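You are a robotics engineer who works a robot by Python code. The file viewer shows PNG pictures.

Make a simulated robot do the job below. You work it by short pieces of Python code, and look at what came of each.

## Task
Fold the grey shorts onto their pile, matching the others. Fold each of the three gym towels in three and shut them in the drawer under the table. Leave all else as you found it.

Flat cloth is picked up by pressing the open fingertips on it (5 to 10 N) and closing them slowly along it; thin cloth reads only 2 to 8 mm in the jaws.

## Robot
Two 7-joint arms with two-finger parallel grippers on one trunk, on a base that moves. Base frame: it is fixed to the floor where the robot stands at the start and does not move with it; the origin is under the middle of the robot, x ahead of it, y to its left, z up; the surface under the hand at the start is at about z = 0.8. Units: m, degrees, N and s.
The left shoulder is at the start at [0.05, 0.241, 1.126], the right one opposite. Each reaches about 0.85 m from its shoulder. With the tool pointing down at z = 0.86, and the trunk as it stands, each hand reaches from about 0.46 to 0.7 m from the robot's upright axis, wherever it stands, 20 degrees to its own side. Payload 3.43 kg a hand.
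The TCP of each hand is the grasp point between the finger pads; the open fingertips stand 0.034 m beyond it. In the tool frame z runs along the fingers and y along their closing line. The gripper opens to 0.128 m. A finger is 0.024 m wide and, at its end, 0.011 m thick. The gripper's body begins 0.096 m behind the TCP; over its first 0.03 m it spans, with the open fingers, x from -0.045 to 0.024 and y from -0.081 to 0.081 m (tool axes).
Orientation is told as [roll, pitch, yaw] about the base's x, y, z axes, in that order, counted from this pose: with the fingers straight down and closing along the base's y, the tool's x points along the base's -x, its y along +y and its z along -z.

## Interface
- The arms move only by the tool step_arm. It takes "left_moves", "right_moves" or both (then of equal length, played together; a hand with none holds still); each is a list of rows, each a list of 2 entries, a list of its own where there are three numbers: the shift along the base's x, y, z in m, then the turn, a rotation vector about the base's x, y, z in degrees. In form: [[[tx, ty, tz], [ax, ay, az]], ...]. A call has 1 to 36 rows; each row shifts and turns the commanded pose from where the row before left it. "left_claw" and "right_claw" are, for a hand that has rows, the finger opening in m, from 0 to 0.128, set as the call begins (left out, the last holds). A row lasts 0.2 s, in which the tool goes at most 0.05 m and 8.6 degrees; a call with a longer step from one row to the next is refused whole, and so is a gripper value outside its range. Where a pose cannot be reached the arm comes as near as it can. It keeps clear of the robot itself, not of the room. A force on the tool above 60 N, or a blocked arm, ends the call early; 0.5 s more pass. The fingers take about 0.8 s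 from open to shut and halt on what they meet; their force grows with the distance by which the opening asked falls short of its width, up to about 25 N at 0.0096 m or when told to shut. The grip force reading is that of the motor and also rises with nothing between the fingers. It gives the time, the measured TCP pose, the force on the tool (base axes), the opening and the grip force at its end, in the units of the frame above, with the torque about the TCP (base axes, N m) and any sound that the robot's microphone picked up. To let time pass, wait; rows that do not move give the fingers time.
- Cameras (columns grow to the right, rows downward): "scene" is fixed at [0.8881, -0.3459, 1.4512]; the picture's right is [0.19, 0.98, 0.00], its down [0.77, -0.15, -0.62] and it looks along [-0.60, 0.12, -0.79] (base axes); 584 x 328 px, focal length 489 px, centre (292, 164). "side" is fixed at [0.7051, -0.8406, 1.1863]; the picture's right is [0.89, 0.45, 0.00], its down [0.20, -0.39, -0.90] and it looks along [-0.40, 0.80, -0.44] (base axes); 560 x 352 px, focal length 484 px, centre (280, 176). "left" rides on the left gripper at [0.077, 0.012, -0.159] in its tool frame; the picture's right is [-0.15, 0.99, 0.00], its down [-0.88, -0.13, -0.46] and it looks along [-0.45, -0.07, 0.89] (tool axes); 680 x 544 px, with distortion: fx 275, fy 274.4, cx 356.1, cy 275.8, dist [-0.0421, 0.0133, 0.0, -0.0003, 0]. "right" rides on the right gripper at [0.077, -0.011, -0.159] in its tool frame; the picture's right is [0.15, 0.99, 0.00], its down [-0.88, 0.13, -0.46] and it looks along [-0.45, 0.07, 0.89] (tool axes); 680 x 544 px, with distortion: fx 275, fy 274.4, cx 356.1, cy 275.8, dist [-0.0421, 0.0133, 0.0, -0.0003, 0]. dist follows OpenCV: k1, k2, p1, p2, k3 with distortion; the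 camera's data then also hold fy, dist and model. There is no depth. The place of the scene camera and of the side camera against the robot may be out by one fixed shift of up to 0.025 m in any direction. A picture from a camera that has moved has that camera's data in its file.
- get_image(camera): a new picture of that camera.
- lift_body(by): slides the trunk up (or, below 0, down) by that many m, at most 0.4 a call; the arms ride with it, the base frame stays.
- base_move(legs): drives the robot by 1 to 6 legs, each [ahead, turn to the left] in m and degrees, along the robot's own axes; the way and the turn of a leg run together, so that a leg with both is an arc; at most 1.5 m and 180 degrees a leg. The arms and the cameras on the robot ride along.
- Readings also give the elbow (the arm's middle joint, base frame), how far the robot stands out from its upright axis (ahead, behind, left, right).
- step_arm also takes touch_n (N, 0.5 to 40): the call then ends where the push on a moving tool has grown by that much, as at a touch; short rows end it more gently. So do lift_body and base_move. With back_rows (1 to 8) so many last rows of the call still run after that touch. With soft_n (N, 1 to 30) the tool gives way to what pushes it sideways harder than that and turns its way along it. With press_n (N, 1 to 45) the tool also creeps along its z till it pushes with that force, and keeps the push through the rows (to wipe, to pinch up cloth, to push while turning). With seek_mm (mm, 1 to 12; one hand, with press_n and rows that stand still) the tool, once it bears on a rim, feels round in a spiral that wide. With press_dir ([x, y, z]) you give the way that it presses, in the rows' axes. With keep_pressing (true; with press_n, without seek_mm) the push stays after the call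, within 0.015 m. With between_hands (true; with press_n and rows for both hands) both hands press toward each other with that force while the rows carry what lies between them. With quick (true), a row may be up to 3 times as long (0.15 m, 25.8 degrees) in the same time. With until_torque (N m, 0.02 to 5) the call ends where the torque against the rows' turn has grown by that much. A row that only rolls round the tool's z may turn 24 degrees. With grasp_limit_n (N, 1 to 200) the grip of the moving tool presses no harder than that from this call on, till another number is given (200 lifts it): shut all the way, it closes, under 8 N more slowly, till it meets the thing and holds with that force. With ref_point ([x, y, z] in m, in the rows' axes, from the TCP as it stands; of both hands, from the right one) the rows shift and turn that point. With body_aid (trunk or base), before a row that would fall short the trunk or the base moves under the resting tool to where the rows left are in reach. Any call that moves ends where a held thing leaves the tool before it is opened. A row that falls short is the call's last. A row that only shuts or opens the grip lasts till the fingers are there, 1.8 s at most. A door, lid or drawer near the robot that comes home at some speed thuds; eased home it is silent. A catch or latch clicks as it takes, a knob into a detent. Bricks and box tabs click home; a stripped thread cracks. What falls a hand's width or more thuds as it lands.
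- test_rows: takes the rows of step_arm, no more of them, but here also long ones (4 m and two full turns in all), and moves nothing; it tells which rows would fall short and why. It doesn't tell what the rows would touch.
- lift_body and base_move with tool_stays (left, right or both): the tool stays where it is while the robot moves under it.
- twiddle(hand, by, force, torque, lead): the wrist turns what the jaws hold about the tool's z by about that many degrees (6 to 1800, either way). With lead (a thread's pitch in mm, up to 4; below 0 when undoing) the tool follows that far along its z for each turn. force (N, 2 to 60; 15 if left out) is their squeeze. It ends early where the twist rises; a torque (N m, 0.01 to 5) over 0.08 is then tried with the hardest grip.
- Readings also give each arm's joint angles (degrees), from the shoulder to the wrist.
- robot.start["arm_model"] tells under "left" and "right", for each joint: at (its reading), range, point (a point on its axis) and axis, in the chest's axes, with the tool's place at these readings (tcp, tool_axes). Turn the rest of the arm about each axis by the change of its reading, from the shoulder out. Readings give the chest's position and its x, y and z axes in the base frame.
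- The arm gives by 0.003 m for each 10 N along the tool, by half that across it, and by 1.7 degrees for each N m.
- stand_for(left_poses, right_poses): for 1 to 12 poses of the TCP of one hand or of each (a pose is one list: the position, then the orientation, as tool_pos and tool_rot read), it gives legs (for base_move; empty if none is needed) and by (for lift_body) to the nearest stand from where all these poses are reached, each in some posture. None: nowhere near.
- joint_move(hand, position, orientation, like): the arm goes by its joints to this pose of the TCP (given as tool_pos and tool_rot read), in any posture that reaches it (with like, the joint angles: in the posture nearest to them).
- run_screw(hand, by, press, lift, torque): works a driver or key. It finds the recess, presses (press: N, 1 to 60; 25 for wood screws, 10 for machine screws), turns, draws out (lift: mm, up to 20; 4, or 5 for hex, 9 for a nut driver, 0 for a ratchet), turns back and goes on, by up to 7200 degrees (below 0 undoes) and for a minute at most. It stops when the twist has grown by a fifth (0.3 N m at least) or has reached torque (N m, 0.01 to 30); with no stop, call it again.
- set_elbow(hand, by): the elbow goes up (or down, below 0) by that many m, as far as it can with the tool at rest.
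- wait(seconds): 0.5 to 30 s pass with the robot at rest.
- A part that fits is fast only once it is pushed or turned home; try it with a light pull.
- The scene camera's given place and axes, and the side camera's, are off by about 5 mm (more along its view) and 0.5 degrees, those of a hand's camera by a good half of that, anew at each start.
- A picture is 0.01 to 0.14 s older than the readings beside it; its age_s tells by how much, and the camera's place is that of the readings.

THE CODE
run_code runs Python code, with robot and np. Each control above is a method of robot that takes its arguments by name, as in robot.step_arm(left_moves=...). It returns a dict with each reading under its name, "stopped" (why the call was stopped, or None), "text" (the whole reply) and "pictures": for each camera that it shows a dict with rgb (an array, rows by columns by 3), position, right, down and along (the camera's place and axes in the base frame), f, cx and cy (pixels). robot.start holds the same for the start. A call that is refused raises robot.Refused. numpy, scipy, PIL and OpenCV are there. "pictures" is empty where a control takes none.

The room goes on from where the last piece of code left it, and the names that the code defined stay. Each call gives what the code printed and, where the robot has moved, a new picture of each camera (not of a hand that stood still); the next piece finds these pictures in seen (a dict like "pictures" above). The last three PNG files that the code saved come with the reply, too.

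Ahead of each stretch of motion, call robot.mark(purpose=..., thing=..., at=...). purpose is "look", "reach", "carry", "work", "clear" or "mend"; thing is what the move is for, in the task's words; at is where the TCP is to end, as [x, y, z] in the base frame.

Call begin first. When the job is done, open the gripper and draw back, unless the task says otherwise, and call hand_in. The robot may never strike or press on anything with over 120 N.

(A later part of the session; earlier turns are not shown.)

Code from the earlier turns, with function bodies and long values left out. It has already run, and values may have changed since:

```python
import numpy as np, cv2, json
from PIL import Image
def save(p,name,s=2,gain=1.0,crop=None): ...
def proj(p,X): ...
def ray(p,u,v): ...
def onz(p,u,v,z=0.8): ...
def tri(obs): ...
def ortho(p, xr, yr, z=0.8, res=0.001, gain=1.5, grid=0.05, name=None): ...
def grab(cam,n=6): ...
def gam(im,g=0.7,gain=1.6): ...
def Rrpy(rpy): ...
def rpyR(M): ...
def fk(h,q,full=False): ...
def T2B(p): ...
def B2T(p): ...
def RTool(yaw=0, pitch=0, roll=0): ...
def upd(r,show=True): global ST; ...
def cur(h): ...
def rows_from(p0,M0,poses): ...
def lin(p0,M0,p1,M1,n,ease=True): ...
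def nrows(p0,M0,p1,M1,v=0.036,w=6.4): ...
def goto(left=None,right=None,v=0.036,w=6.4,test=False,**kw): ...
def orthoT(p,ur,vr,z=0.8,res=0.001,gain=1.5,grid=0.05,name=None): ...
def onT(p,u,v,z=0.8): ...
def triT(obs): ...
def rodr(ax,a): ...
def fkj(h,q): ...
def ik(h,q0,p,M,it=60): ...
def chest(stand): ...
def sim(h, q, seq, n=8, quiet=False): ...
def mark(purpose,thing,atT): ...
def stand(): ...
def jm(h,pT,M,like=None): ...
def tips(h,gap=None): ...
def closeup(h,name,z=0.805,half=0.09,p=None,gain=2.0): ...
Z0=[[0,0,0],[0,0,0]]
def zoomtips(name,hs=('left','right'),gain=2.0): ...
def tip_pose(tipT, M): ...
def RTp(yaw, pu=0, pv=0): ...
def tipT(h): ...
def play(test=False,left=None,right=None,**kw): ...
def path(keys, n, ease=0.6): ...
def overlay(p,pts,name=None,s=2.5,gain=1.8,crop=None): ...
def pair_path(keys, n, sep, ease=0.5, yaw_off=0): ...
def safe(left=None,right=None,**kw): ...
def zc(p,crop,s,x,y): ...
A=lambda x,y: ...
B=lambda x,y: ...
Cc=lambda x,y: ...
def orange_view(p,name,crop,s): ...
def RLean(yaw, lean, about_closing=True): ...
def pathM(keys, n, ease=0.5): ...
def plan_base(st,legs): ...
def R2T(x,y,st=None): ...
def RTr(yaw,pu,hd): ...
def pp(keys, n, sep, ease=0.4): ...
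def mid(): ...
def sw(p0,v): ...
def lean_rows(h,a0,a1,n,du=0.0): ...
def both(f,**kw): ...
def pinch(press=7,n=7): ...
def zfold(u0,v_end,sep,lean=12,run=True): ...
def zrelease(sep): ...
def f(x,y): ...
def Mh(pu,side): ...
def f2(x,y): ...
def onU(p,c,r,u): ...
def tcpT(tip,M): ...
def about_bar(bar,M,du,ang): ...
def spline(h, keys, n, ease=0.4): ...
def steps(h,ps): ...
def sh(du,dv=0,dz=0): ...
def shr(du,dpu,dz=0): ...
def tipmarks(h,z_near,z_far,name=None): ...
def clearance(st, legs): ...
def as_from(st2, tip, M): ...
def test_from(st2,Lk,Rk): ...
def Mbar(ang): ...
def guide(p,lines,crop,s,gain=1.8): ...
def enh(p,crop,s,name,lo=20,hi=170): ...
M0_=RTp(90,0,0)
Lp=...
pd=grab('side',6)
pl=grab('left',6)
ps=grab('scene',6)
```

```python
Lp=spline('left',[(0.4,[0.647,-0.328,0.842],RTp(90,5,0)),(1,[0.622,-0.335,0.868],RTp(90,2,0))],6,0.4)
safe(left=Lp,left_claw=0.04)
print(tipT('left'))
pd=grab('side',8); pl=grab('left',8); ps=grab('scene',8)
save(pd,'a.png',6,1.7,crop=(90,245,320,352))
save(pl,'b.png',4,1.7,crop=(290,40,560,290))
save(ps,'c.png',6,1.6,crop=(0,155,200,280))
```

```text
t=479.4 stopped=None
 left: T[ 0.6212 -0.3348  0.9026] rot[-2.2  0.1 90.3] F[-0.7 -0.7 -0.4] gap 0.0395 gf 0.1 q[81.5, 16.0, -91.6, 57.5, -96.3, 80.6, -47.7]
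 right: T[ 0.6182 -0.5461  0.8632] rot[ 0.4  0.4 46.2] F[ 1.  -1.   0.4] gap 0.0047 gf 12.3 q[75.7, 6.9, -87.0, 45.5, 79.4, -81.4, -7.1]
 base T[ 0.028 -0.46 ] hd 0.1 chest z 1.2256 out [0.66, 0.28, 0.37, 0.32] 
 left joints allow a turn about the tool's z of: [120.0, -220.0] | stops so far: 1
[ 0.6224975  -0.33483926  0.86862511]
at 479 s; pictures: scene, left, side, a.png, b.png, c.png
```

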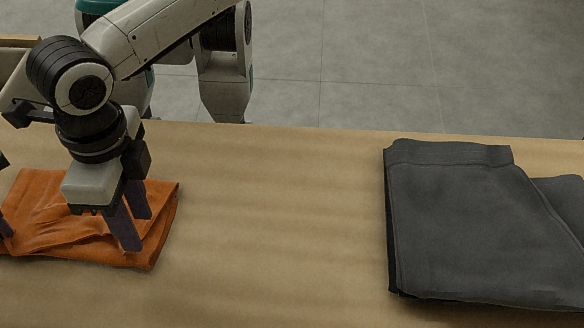

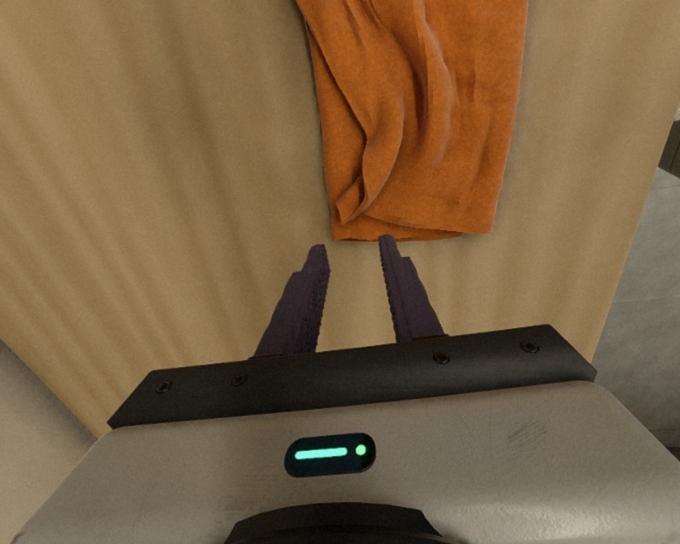

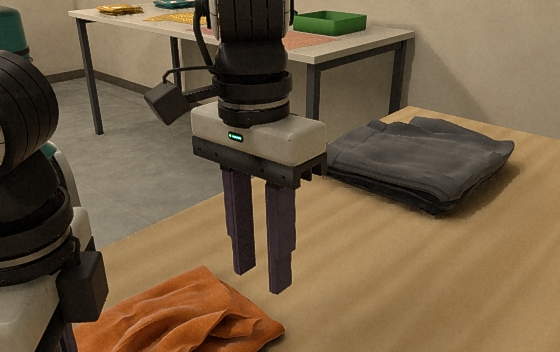

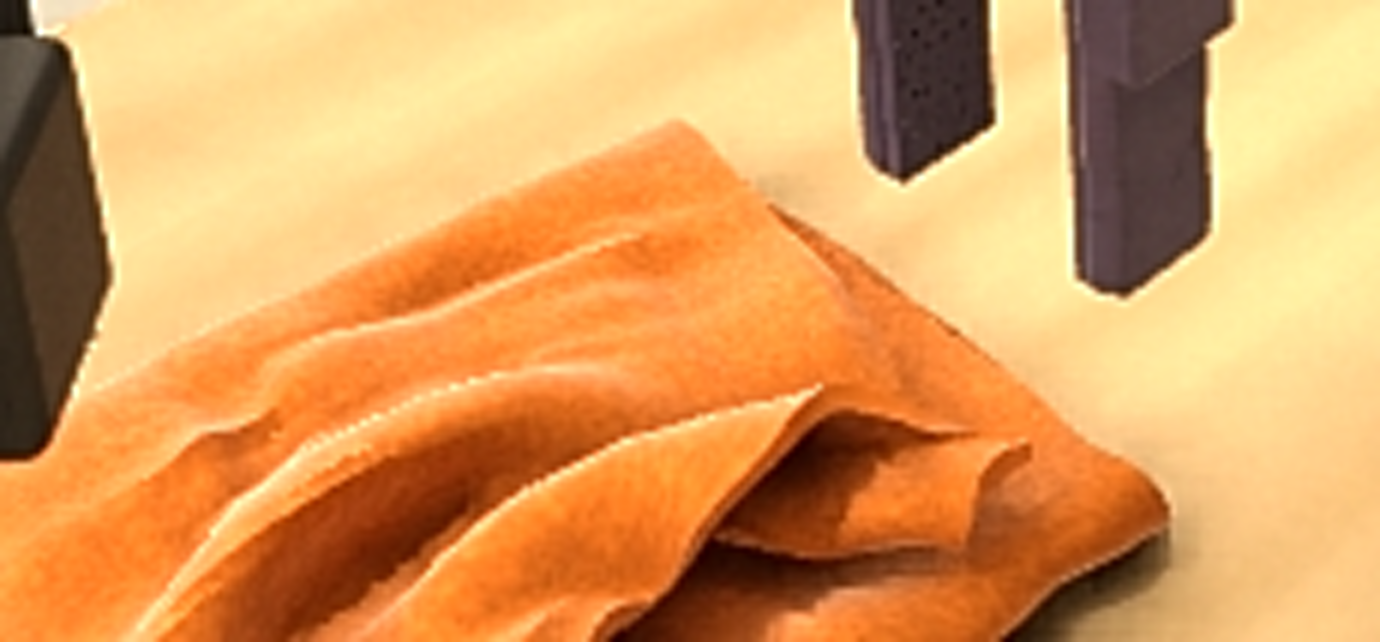

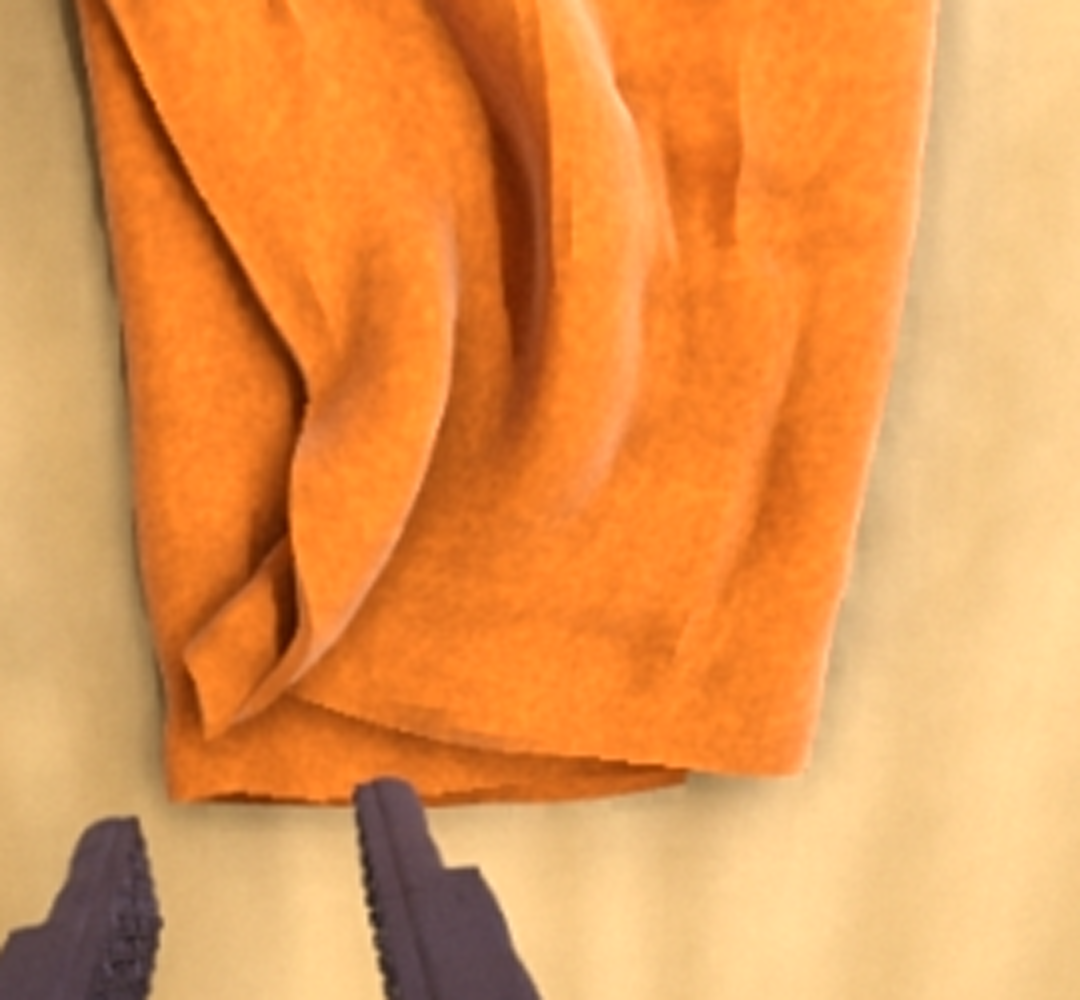

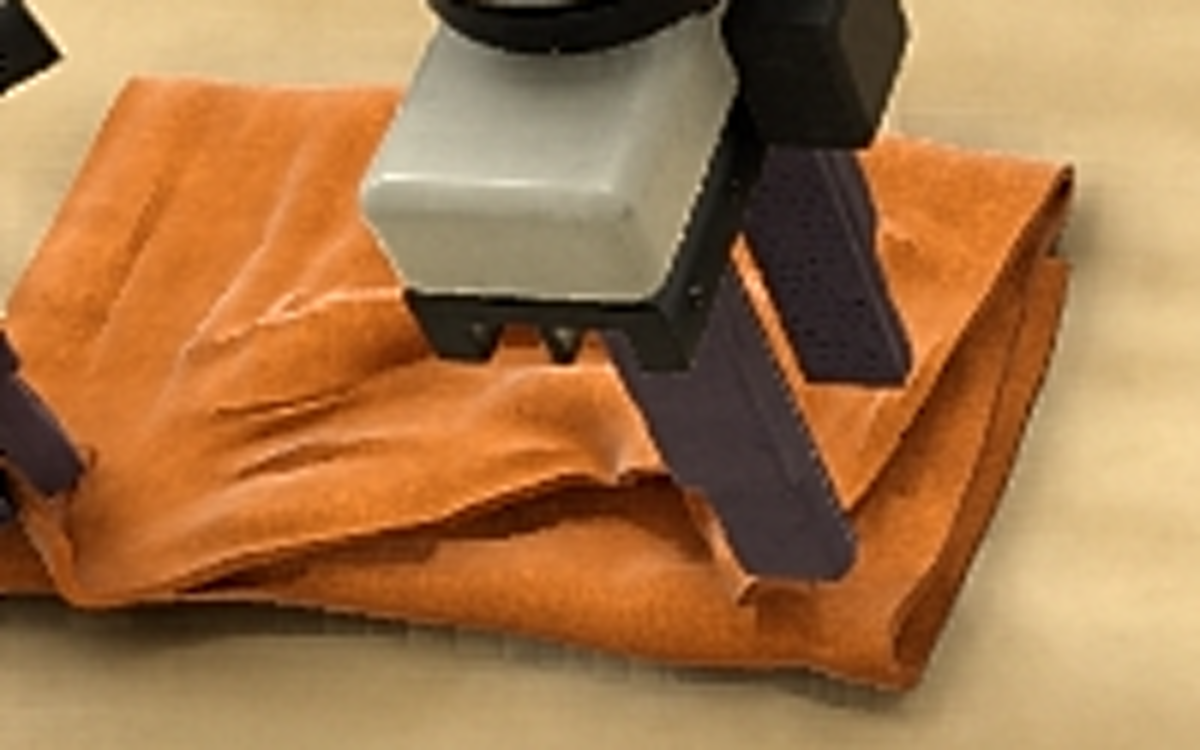

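```python
def Sd(x,y): return (90+(x+0.5)/6-0.5,245+(y+0.5)/6-0.5)
def Lf(x,y): return (290+(x+0.5)/4-0.5,40+(y+0.5)/4-0.5)
for nm,s_,l_ in [('peak',(820,385),(303,650)),('kink',(1030,445),(207,740)),('corner',(968,550),(185,655)),('crestmid',(620,440),(420,490)),('farL',(1168,510),(170,800)),('nearL',(680,120),(803,772))]:
    print(nm,triT([(pd,*Sd(*s_)),(pl,*Lf(*l_))]))
for l_ in [(303,650),(340,625),(400,535),(440,420),(455,270),(292,520),(307,400)]:
    print(l_,onT(pl,*Lf(*l_),0.835),onT(pl,*Lf(*l_),0.845))
print('corner scene',triT([(ps,(738+.5)/6-.5,155+(600+.5)/6-.5),(pl,*Lf(185,655))]))
```

```text
peak (array([ 0.6076, -0.3755,  0.8539]), [array([ 8.8, -3.3]), array([  5. , -12.3])])
kink (array([ 0.6316, -0.3543,  0.84  ]), [array([ 5.6, -2.8]), array([ 2.7, -7.4])])
corner (array([ 0.634 , -0.3707,  0.8298]), [array([ 6.7, -2.9]), array([ 3.1, -8.4])])
crestmid (array([ 0.5823, -0.3987,  0.8405]), [array([ 9.2, -1.8]), array([  6.2, -12.3])])
farL (array([ 0.6455, -0.3353,  0.8206]), [array([ 4.7, -2.7]), array([ 2. , -5.9])])
nearL (array([ 0.5065, -0.327 ,  0.8301]), [array([ 4.4, -1. ]), array([ 3.8, -5.6])])
(303, 650) [ 0.613  -0.3631  0.835 ] [ 0.6127 -0.3653  0.845 ]
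(340, 625) [ 0.605  -0.3671  0.835 ] [ 0.605  -0.3691  0.845 ]
(400, 535) [ 0.5916 -0.3827  0.835 ] [ 0.5922 -0.384   0.845 ]
(440, 420) [ 0.5824 -0.4021  0.835 ] [ 0.5834 -0.4025  0.845 ]
(455, 270) [ 0.5779 -0.426   0.835 ] [ 0.5791 -0.4253  0.845 ]
(292, 520) [ 0.6119 -0.3883  0.835 ] [ 0.6116 -0.3893  0.845 ]
(307, 400) [ 0.6064 -0.4088  0.835 ] [ 0.6063 -0.4089  0.845 ]
corner scene (array([ 0.6383, -0.3652,  0.8308]), [array([ 0.7, -0.5]), array([-1. , -0.8])])
at 479 s; pictures: none, as the robot has not moved
```

```python
Mq=RTp(78,0,0)
mark('mend','orange towel, left corner of top layer',[0.607,-0.37,0.865])
Lp=spline('left',[(0.55,[0.609,-0.366,0.858],Mq),(1,[0.607,-0.369,0.831],Mq)],6,0.4)
r=safe(left=Lp,left_claw=0.03)
zoomtips('a.png',hs=('left',))
upd(robot.step_arm(left_moves=[Z0]*4,left_claw=0,grasp_limit_n=12))
print(tipT('left'))
zoomtips('b.png',hs=('left',))
pd=grab('side',6); save(pd,'c.png',6,1.7,crop=(90,245,320,352))
```

```text
t=481.1 stopped=None
 left: T[ 0.6072 -0.3689  0.8648] rot[ 0.  -0.1 77.8] F[-0.4 -0.4  0.3] gap 0.0296 gf 0.1 q[78.1, 10.2, -93.0, 52.6, -96.4, 78.9, -59.0]
 right: T[ 0.6182 -0.5461  0.8632] rot[ 0.4  0.4 46.2] F[ 0.8 -0.8  0.5] gap 0.0047 gf 12.3 q[75.7, 7.0, -87.0, 45.5, 79.4, -81.4, -7.2]
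 base T[ 0.028 -0.46 ] hd 0.1 chest z 1.2256 out [0.66, 0.28, 0.34, 0.32] 
 left joints allow a turn about the tool's z of: [110.0, -230.0] | stops so far: 1
t=483.7 stopped=None
 left: T[ 0.6072 -0.3689  0.8648] rot[ 0.  -0.1 77.8] F[-0.4 -0.5  0.3] gap 0.0065 gf 12.9 q[78.1, 10.2, -93.0, 52.6, -96.4, 78.9, -59.0]
 right: T[ 0.6182 -0.5461  0.8632] rot[ 0.4  0.4 46.2] F[ 0.9 -0.8  0.4] gap 0.0047 gf 11.7 q[75.7, 7.0, -87.0, 45.5, 79.4, -81.4, -7.2]
 base T[ 0.028 -0.46 ] hd 0.1 chest z 1.2256 out [0.66, 0.28, 0.34, 0.32] 
 left joints allow a turn about the tool's z of: [110.0, -230.0] | stops so far: 1
[ 0.60722746 -0.36881365  0.83080005]
at 484 s; pictures: scene, left, side, a.png, b.png, c.png
```

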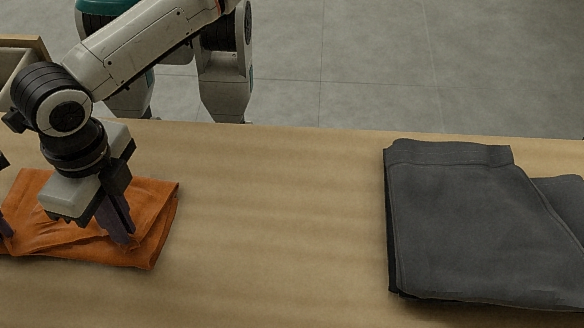

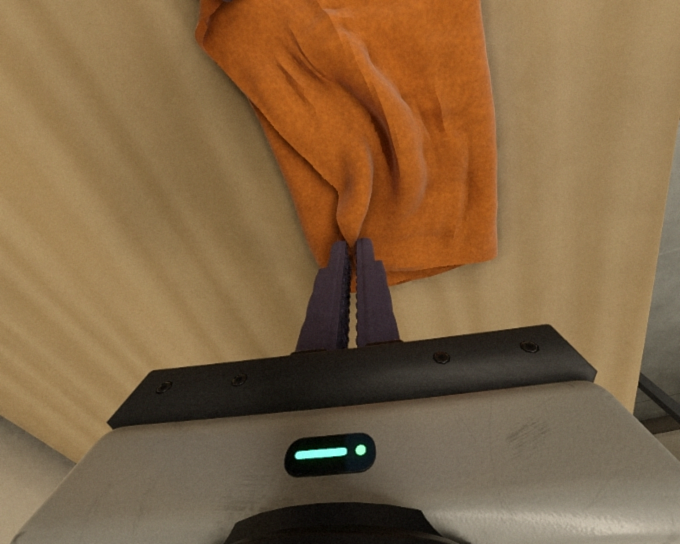

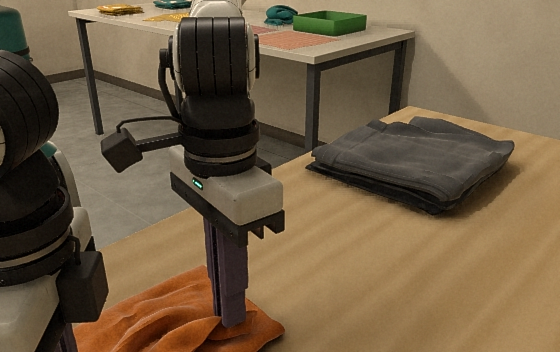

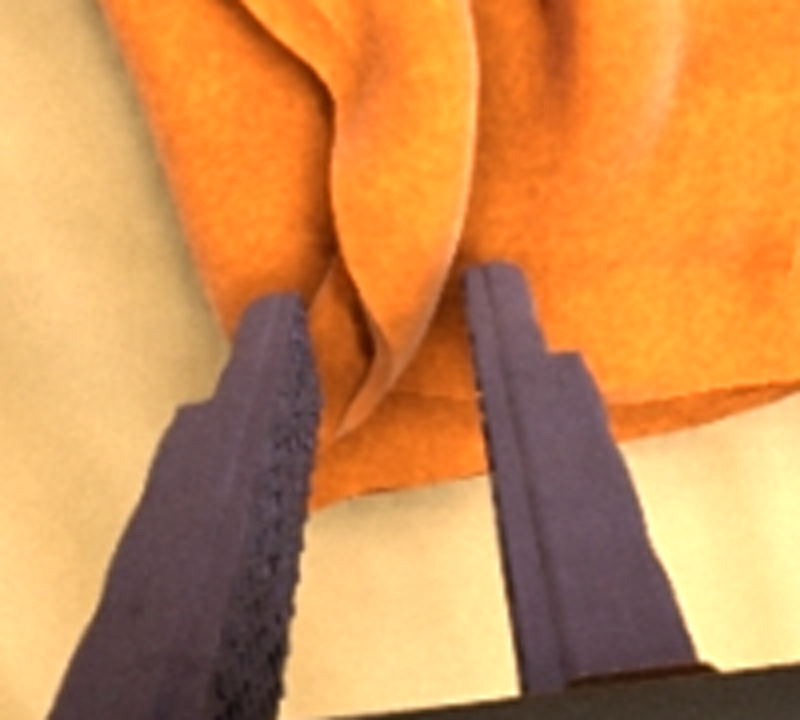

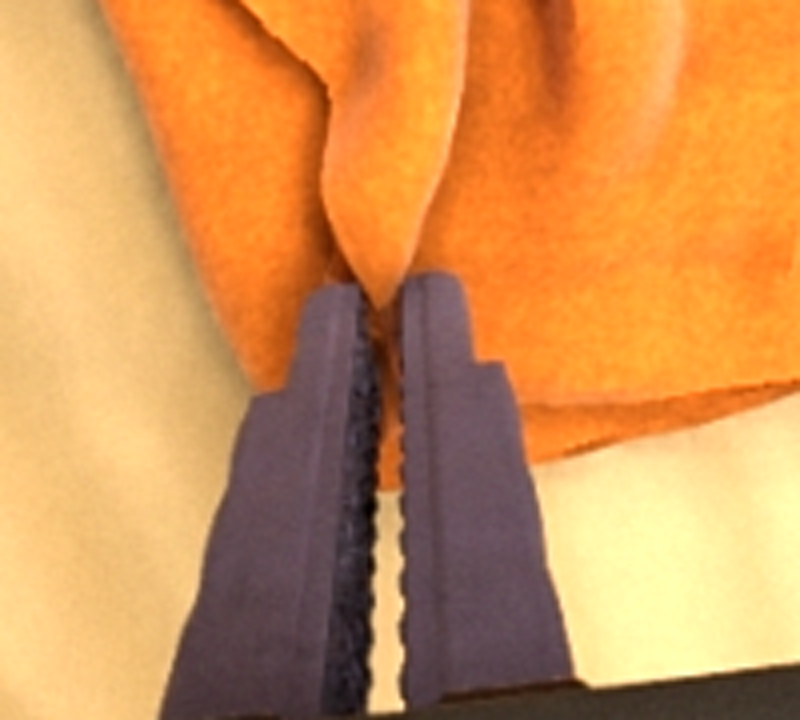

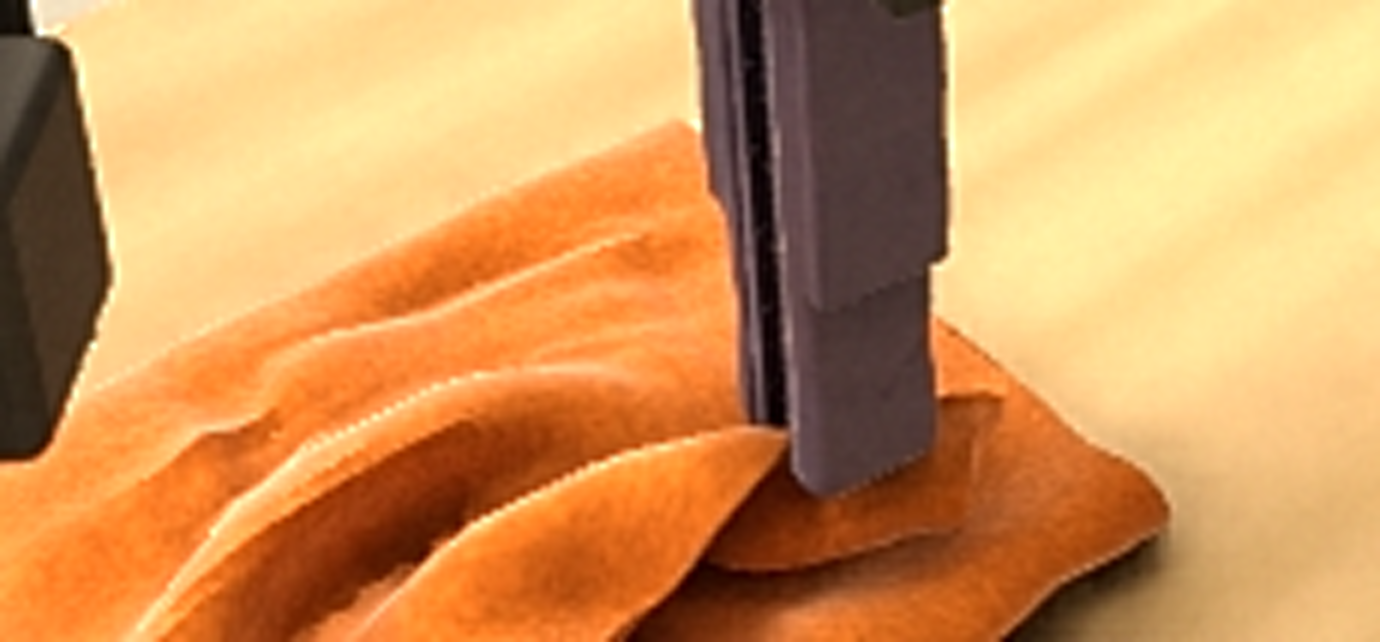

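```python
Lp=spline('left',[(0.5,[0.595,-0.366,0.89],RTp(90,0,0)),(1,[0.555,-0.362,0.935],RTp(100,0,0))],9,0.4)
Rp=spline('right',[(0.5,[0.60,-0.547,0.88],RTp(50,0,0)),(1,[0.555,-0.547,0.922],RTp(55,0,0))],9,0.4)
print(steps('left',Lp),steps('right',Rp))
safe(left=Lp,right=Rp)
print(tipT('left'),tipT('right'))
pd=grab('side',6); pl=grab('left',6); ps=grab('scene',6)
save(pd,'a.png',5,1.7,crop=(40,150,320,352))
save(pl,'b.png',3,1.7,crop=(220,0,520,330))
save(ps,'c.png',5,1.6,crop=(0,115,220,280))
```

```text
(np.float64(0.015), np.float64(3.1)) (np.float64(0.015), np.float64(1.2))
t=486.1 stopped=None
 left: T[ 0.5549 -0.3614  0.969 ] rot[1.000e-01 0.000e+00 1.002e+02] F[-0.4  1.1 -1.4] gap 0.0065 gf 12.8 q[86.8, 21.5, -89.1, 78.1, -92.8, 89.1, -23.3]
 right: T[ 0.5555 -0.5475  0.9562] rot[-0.2 -0.2 54.9] F[ 1.2  0.  -0.3] gap 0.0047 gf 11.2 q[83.5, 20.2, -86.4, 77.3, 83.6, -89.8, 2.1]
 base T[ 0.028 -0.46 ] hd 0.1 chest z 1.2269 out [0.6, 0.28, 0.4, 0.39] 
 left joints allow a turn about the tool's z of: [140.0, -190.0] | right joints allow a turn about the tool's z of: [170.0, -170.0] | stops so far: 1
[ 0.55481522 -0.36136921  0.93500005] [ 0.55569301 -0.54750694  0.92220041]
at 486 s; pictures: scene, right, left, side, a.png, b.png, c.png
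```

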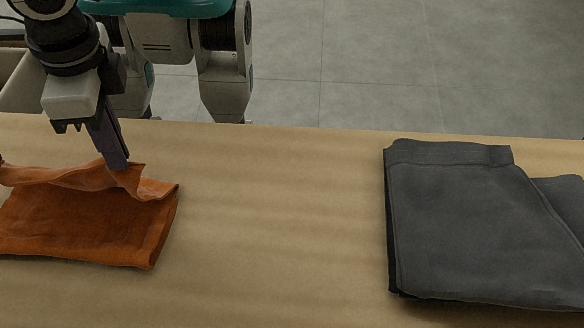

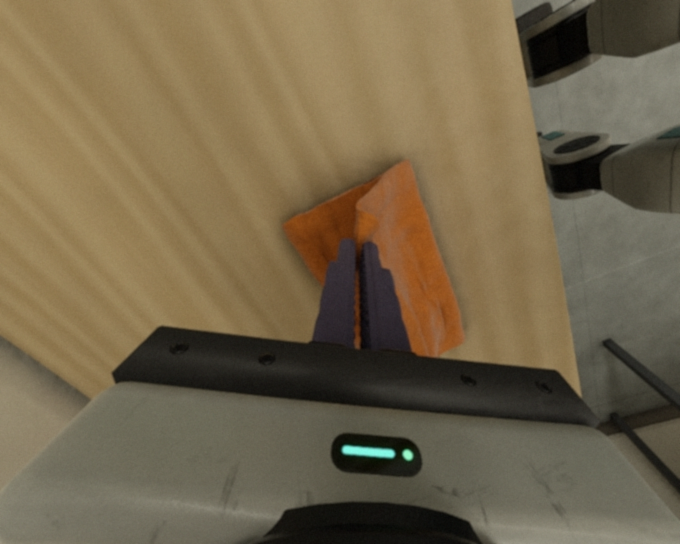

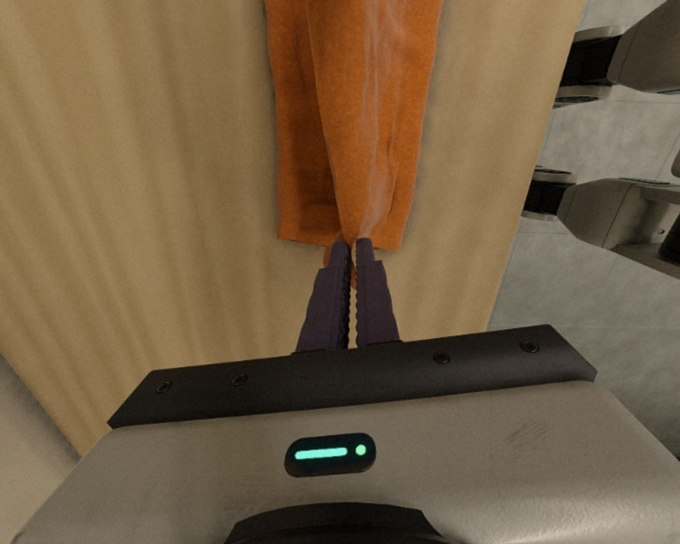

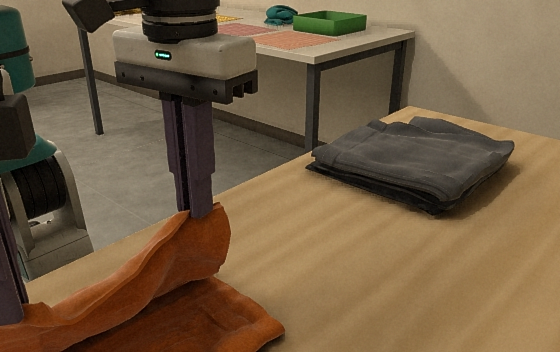

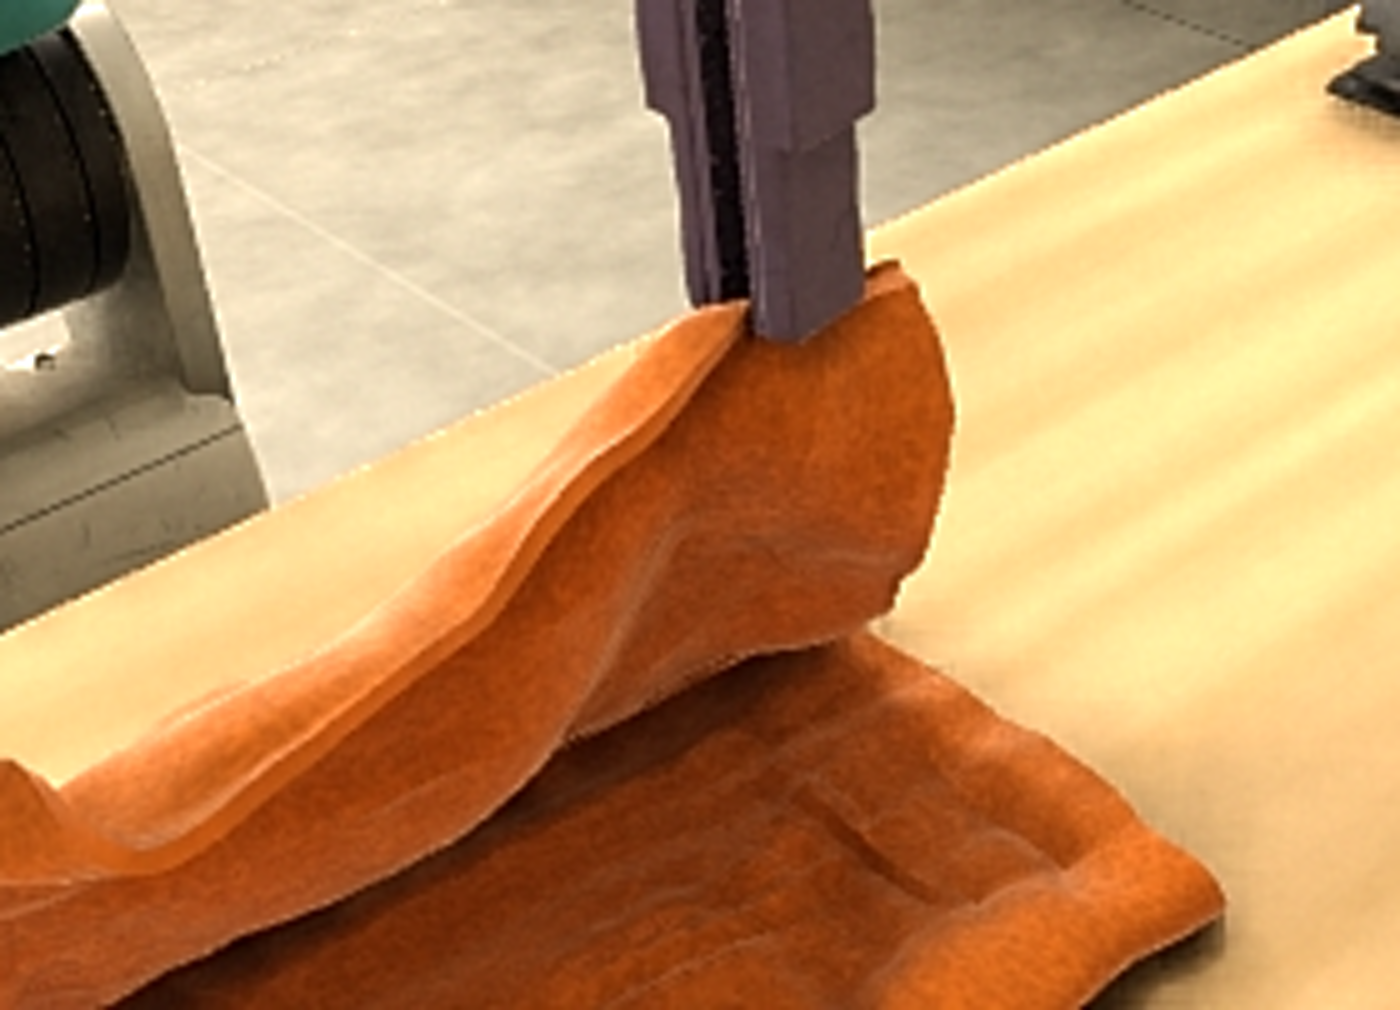

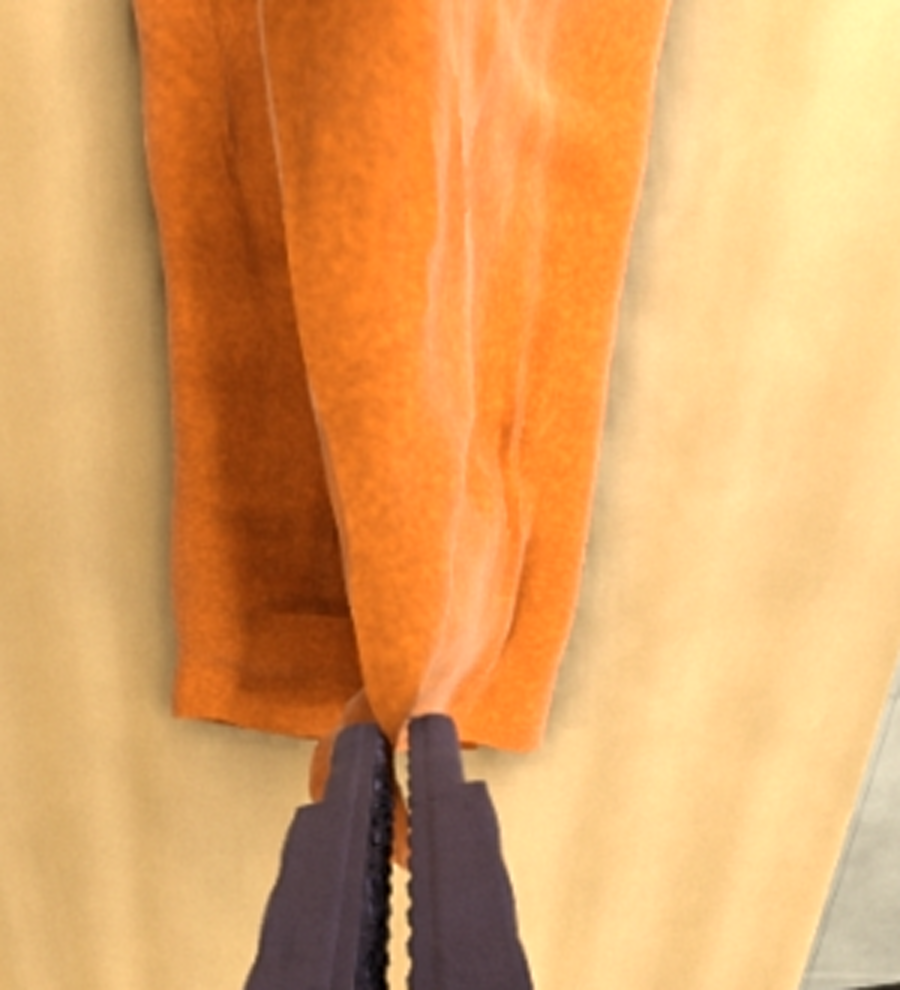

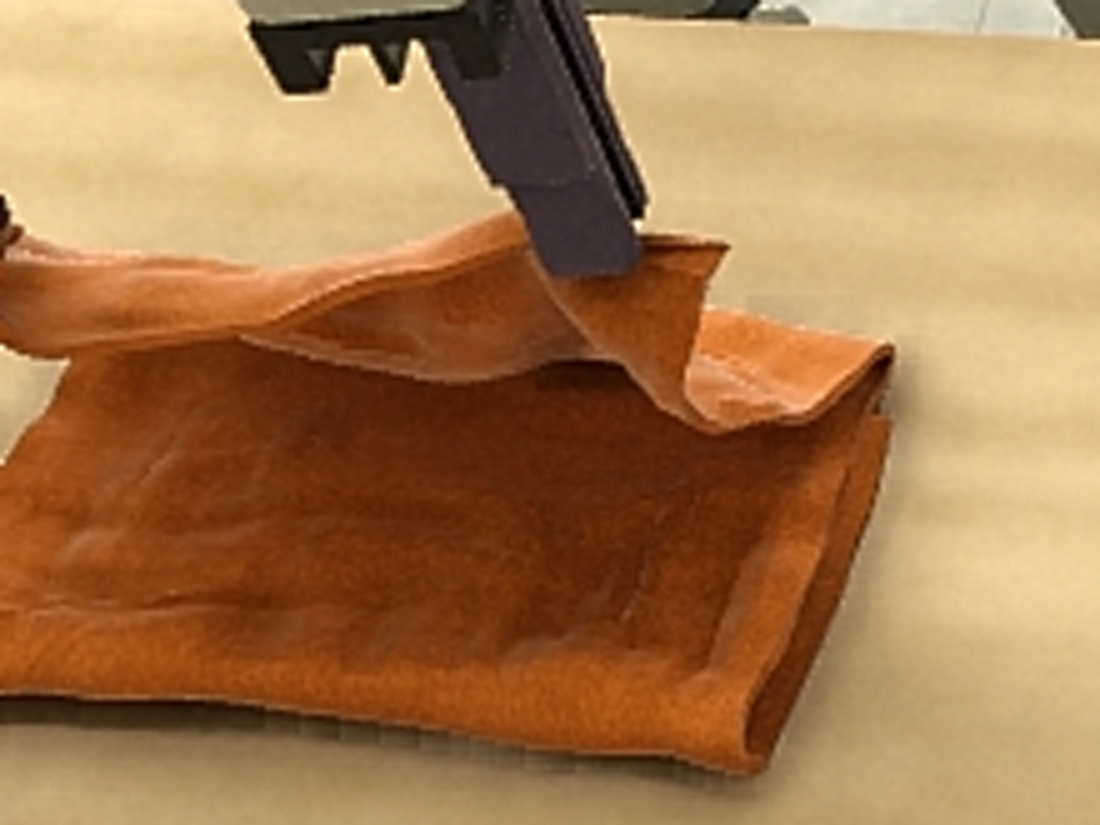

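```python
Lp=spline('left',[(0.5,[0.612,-0.349,0.915],RTp(100,3,0)),(1,[0.648,-0.346,0.832],RTp(100,6,0))],10,0.4)
Rp=spline('right',[(0.5,[0.595,-0.548,0.895],RTp(55,0,0)),(1,[0.623,-0.548,0.830],RTp(55,0,0))],10,0.4)
print(steps('left',Lp),steps('right',Rp))
safe(left=Lp,right=Rp)
print(tipT('left'),tipT('right'))
pd=grab('side',6); pl=grab('left',6); pr=grab('right',6)
a=orthoT(pl,(0.44,0.70),(-0.62,-0.28),0.82,0.0005,1.6,0.02)
b=orthoT(pr,(0.44,0.70),(-0.62,-0.28),0.82,0.0005,1.6,0.02)
Image.fromarray(np.hstack([a,b])).save('a.png')
save(pd,'b.png',5,1.7,crop=(60,230,320,352))
```

```text
(np.float64(0.021), np.float64(0.7)) (np.float64(0.016), np.float64(0.1))
t=488.7 stopped=None
 left: T[ 0.6449 -0.347   0.8659] rot[ -6.1   1.  100.1] F[-0.6  0.9 -1.6] gap 0.0036 gf 11.2 q[77.9, 11.0, -92.5, 49.2, -100.1, 73.9, -39.9]
 right: T[ 0.6228 -0.5473  0.8637] rot[ 0.3  0.1 54.9] F[0.1 1.2 0.6] gap 0.0047 gf 12.2 q[75.8, 6.2, -87.2, 43.5, 79.7, -80.9, -17.1]
 base T[ 0.028 -0.46 ] hd 0.1 chest z 1.2269 out [0.68, 0.28, 0.34, 0.32] 
 left joints allow a turn about the tool's z of: [130.0, -210.0] | right joints allow a turn about the tool's z of: [190.0, -150.0] | stops so far: 1
[ 0.6485341  -0.34690389  0.83209766] [ 0.62260534 -0.54723849  0.82970052]
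at 489 s; pictures: scene, right, left, side, a.png, b.png
```

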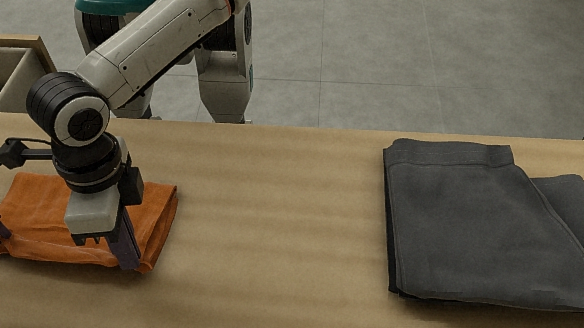

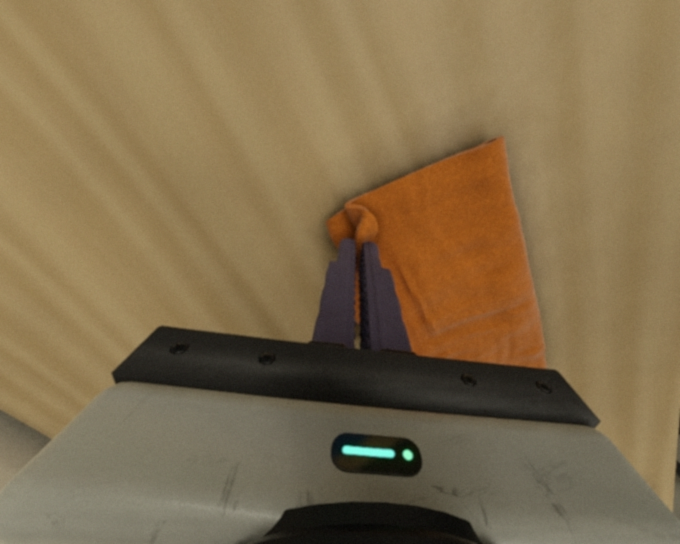

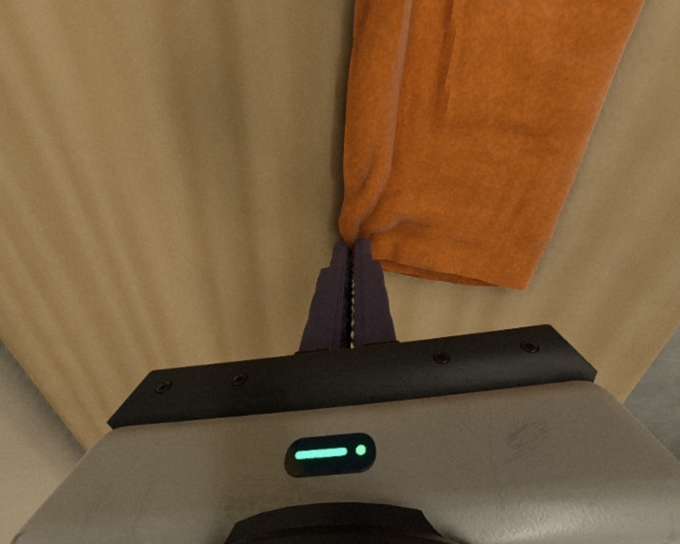

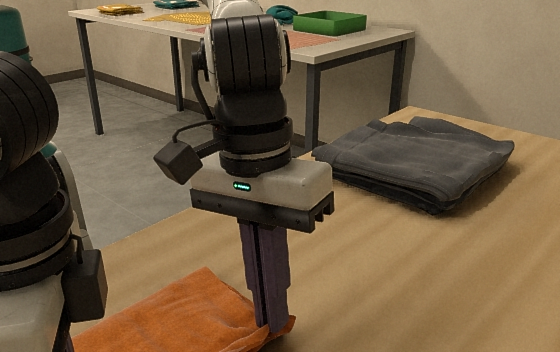

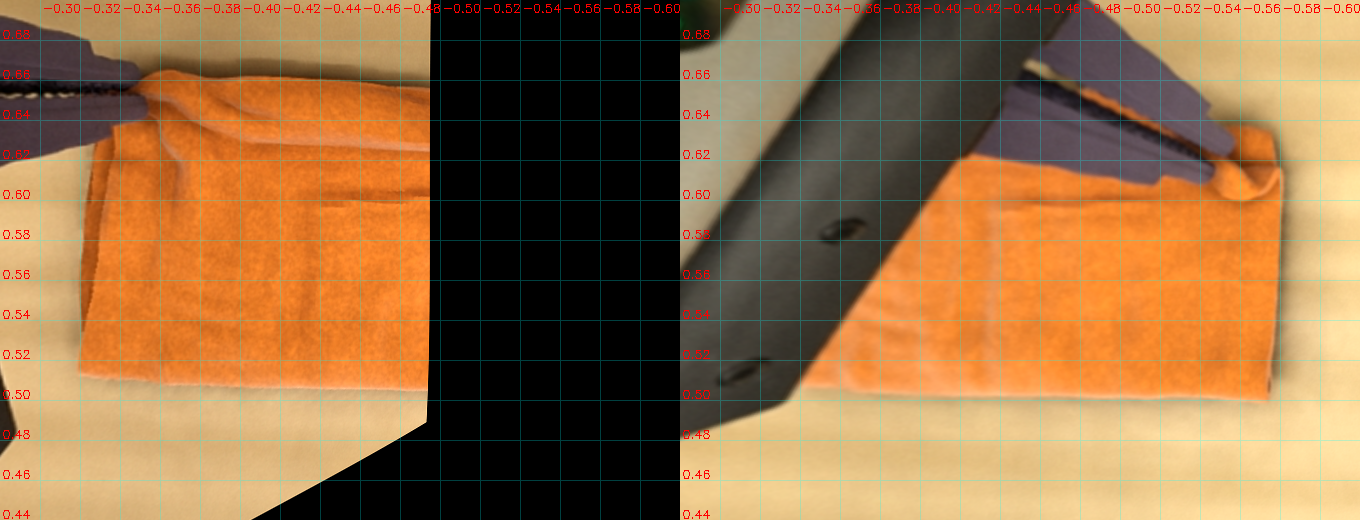

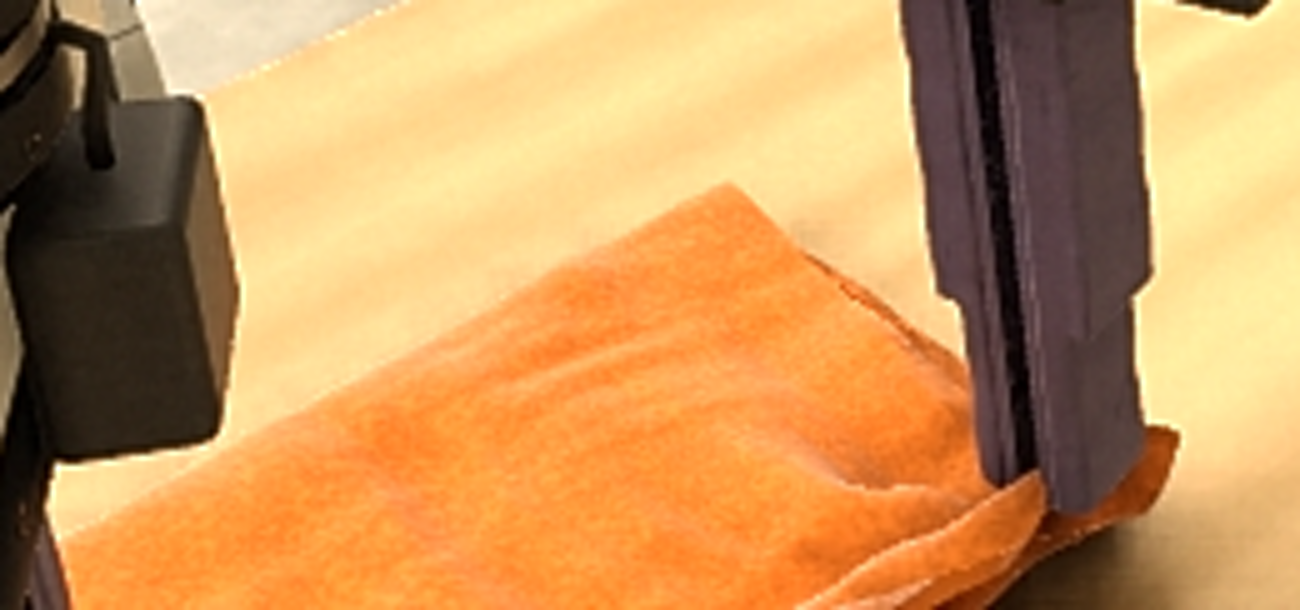

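```python
mark('clear','orange towel',[0.605,-0.54,0.905])
Lp=spline('left',[(0.3,[0.6485,-0.347,0.833],RTp(100,6,0)),(0.55,[0.645,-0.349,0.858],RTp(97,5,0)),(1,[0.607,-0.358,0.872],RTp(90,0,0))],10,0.2)
Rp=spline('right',[(0.3,[0.6235,-0.548,0.831],RTp(55,0,0)),(0.55,[0.622,-0.546,0.858],RTp(62,0,0)),(1,[0.603,-0.538,0.872],RTp(88,0,0))],10,0.2)
print(steps('left',Lp),steps('right',Rp))
safe(left=Lp,right=Rp,left_claw=0.042,right_claw=0.042,grasp_limit_n=200)
pd=grab('side',6); pl=grab('left',6); pr=grab('right',6); ps=grab('scene',6)
a=orthoT(pl,(0.44,0.70),(-0.62,-0.28),0.818,0.0005,1.6,0.02)
b=orthoT(pr,(0.44,0.70),(-0.62,-0.28),0.818,0.0005,1.6,0.02)
Image.fromarray(np.hstack([a,b])).save('a.png')
save(pr,'b.png',5,1.7,crop=(270,130,520,330))
save(ps,'c.png',5,1.6,crop=(0,135,220,300))
```

```text
(np.float64(0.015), np.float64(2.0)) (np.float64(0.016), np.float64(6.3))
t=491.1 stopped=None
 left: T[ 0.6071 -0.3568  0.9064] rot[-0.   0.1 89.9] F[-1.1  1.4 -0.6] gap 0.0416 gf 0.0 q[81.5, 13.7, -91.0, 57.6, -95.3, 82.9, -45.9]
 right: T[ 0.6035 -0.5381  0.9062] rot[-0.2  0.3 88.6] F[ 1.4 -1.5  1.1] gap 0.0418 gf 0.1 q[80.0, 10.8, -88.1, 56.6, 81.4, -84.7, -42.4]
 base T[ 0.028 -0.46 ] hd 0.1 chest z 1.2263 out [0.64, 0.28, 0.36, 0.34] 
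 left joints allow a turn about the tool's z of: [120.0, -220.0] | right joints allow a turn about the tool's z of: [210.0, -130.0] | stops so far: 1
at 491 s; pictures: scene, right, left, side, a.png, b.png, c.png
```

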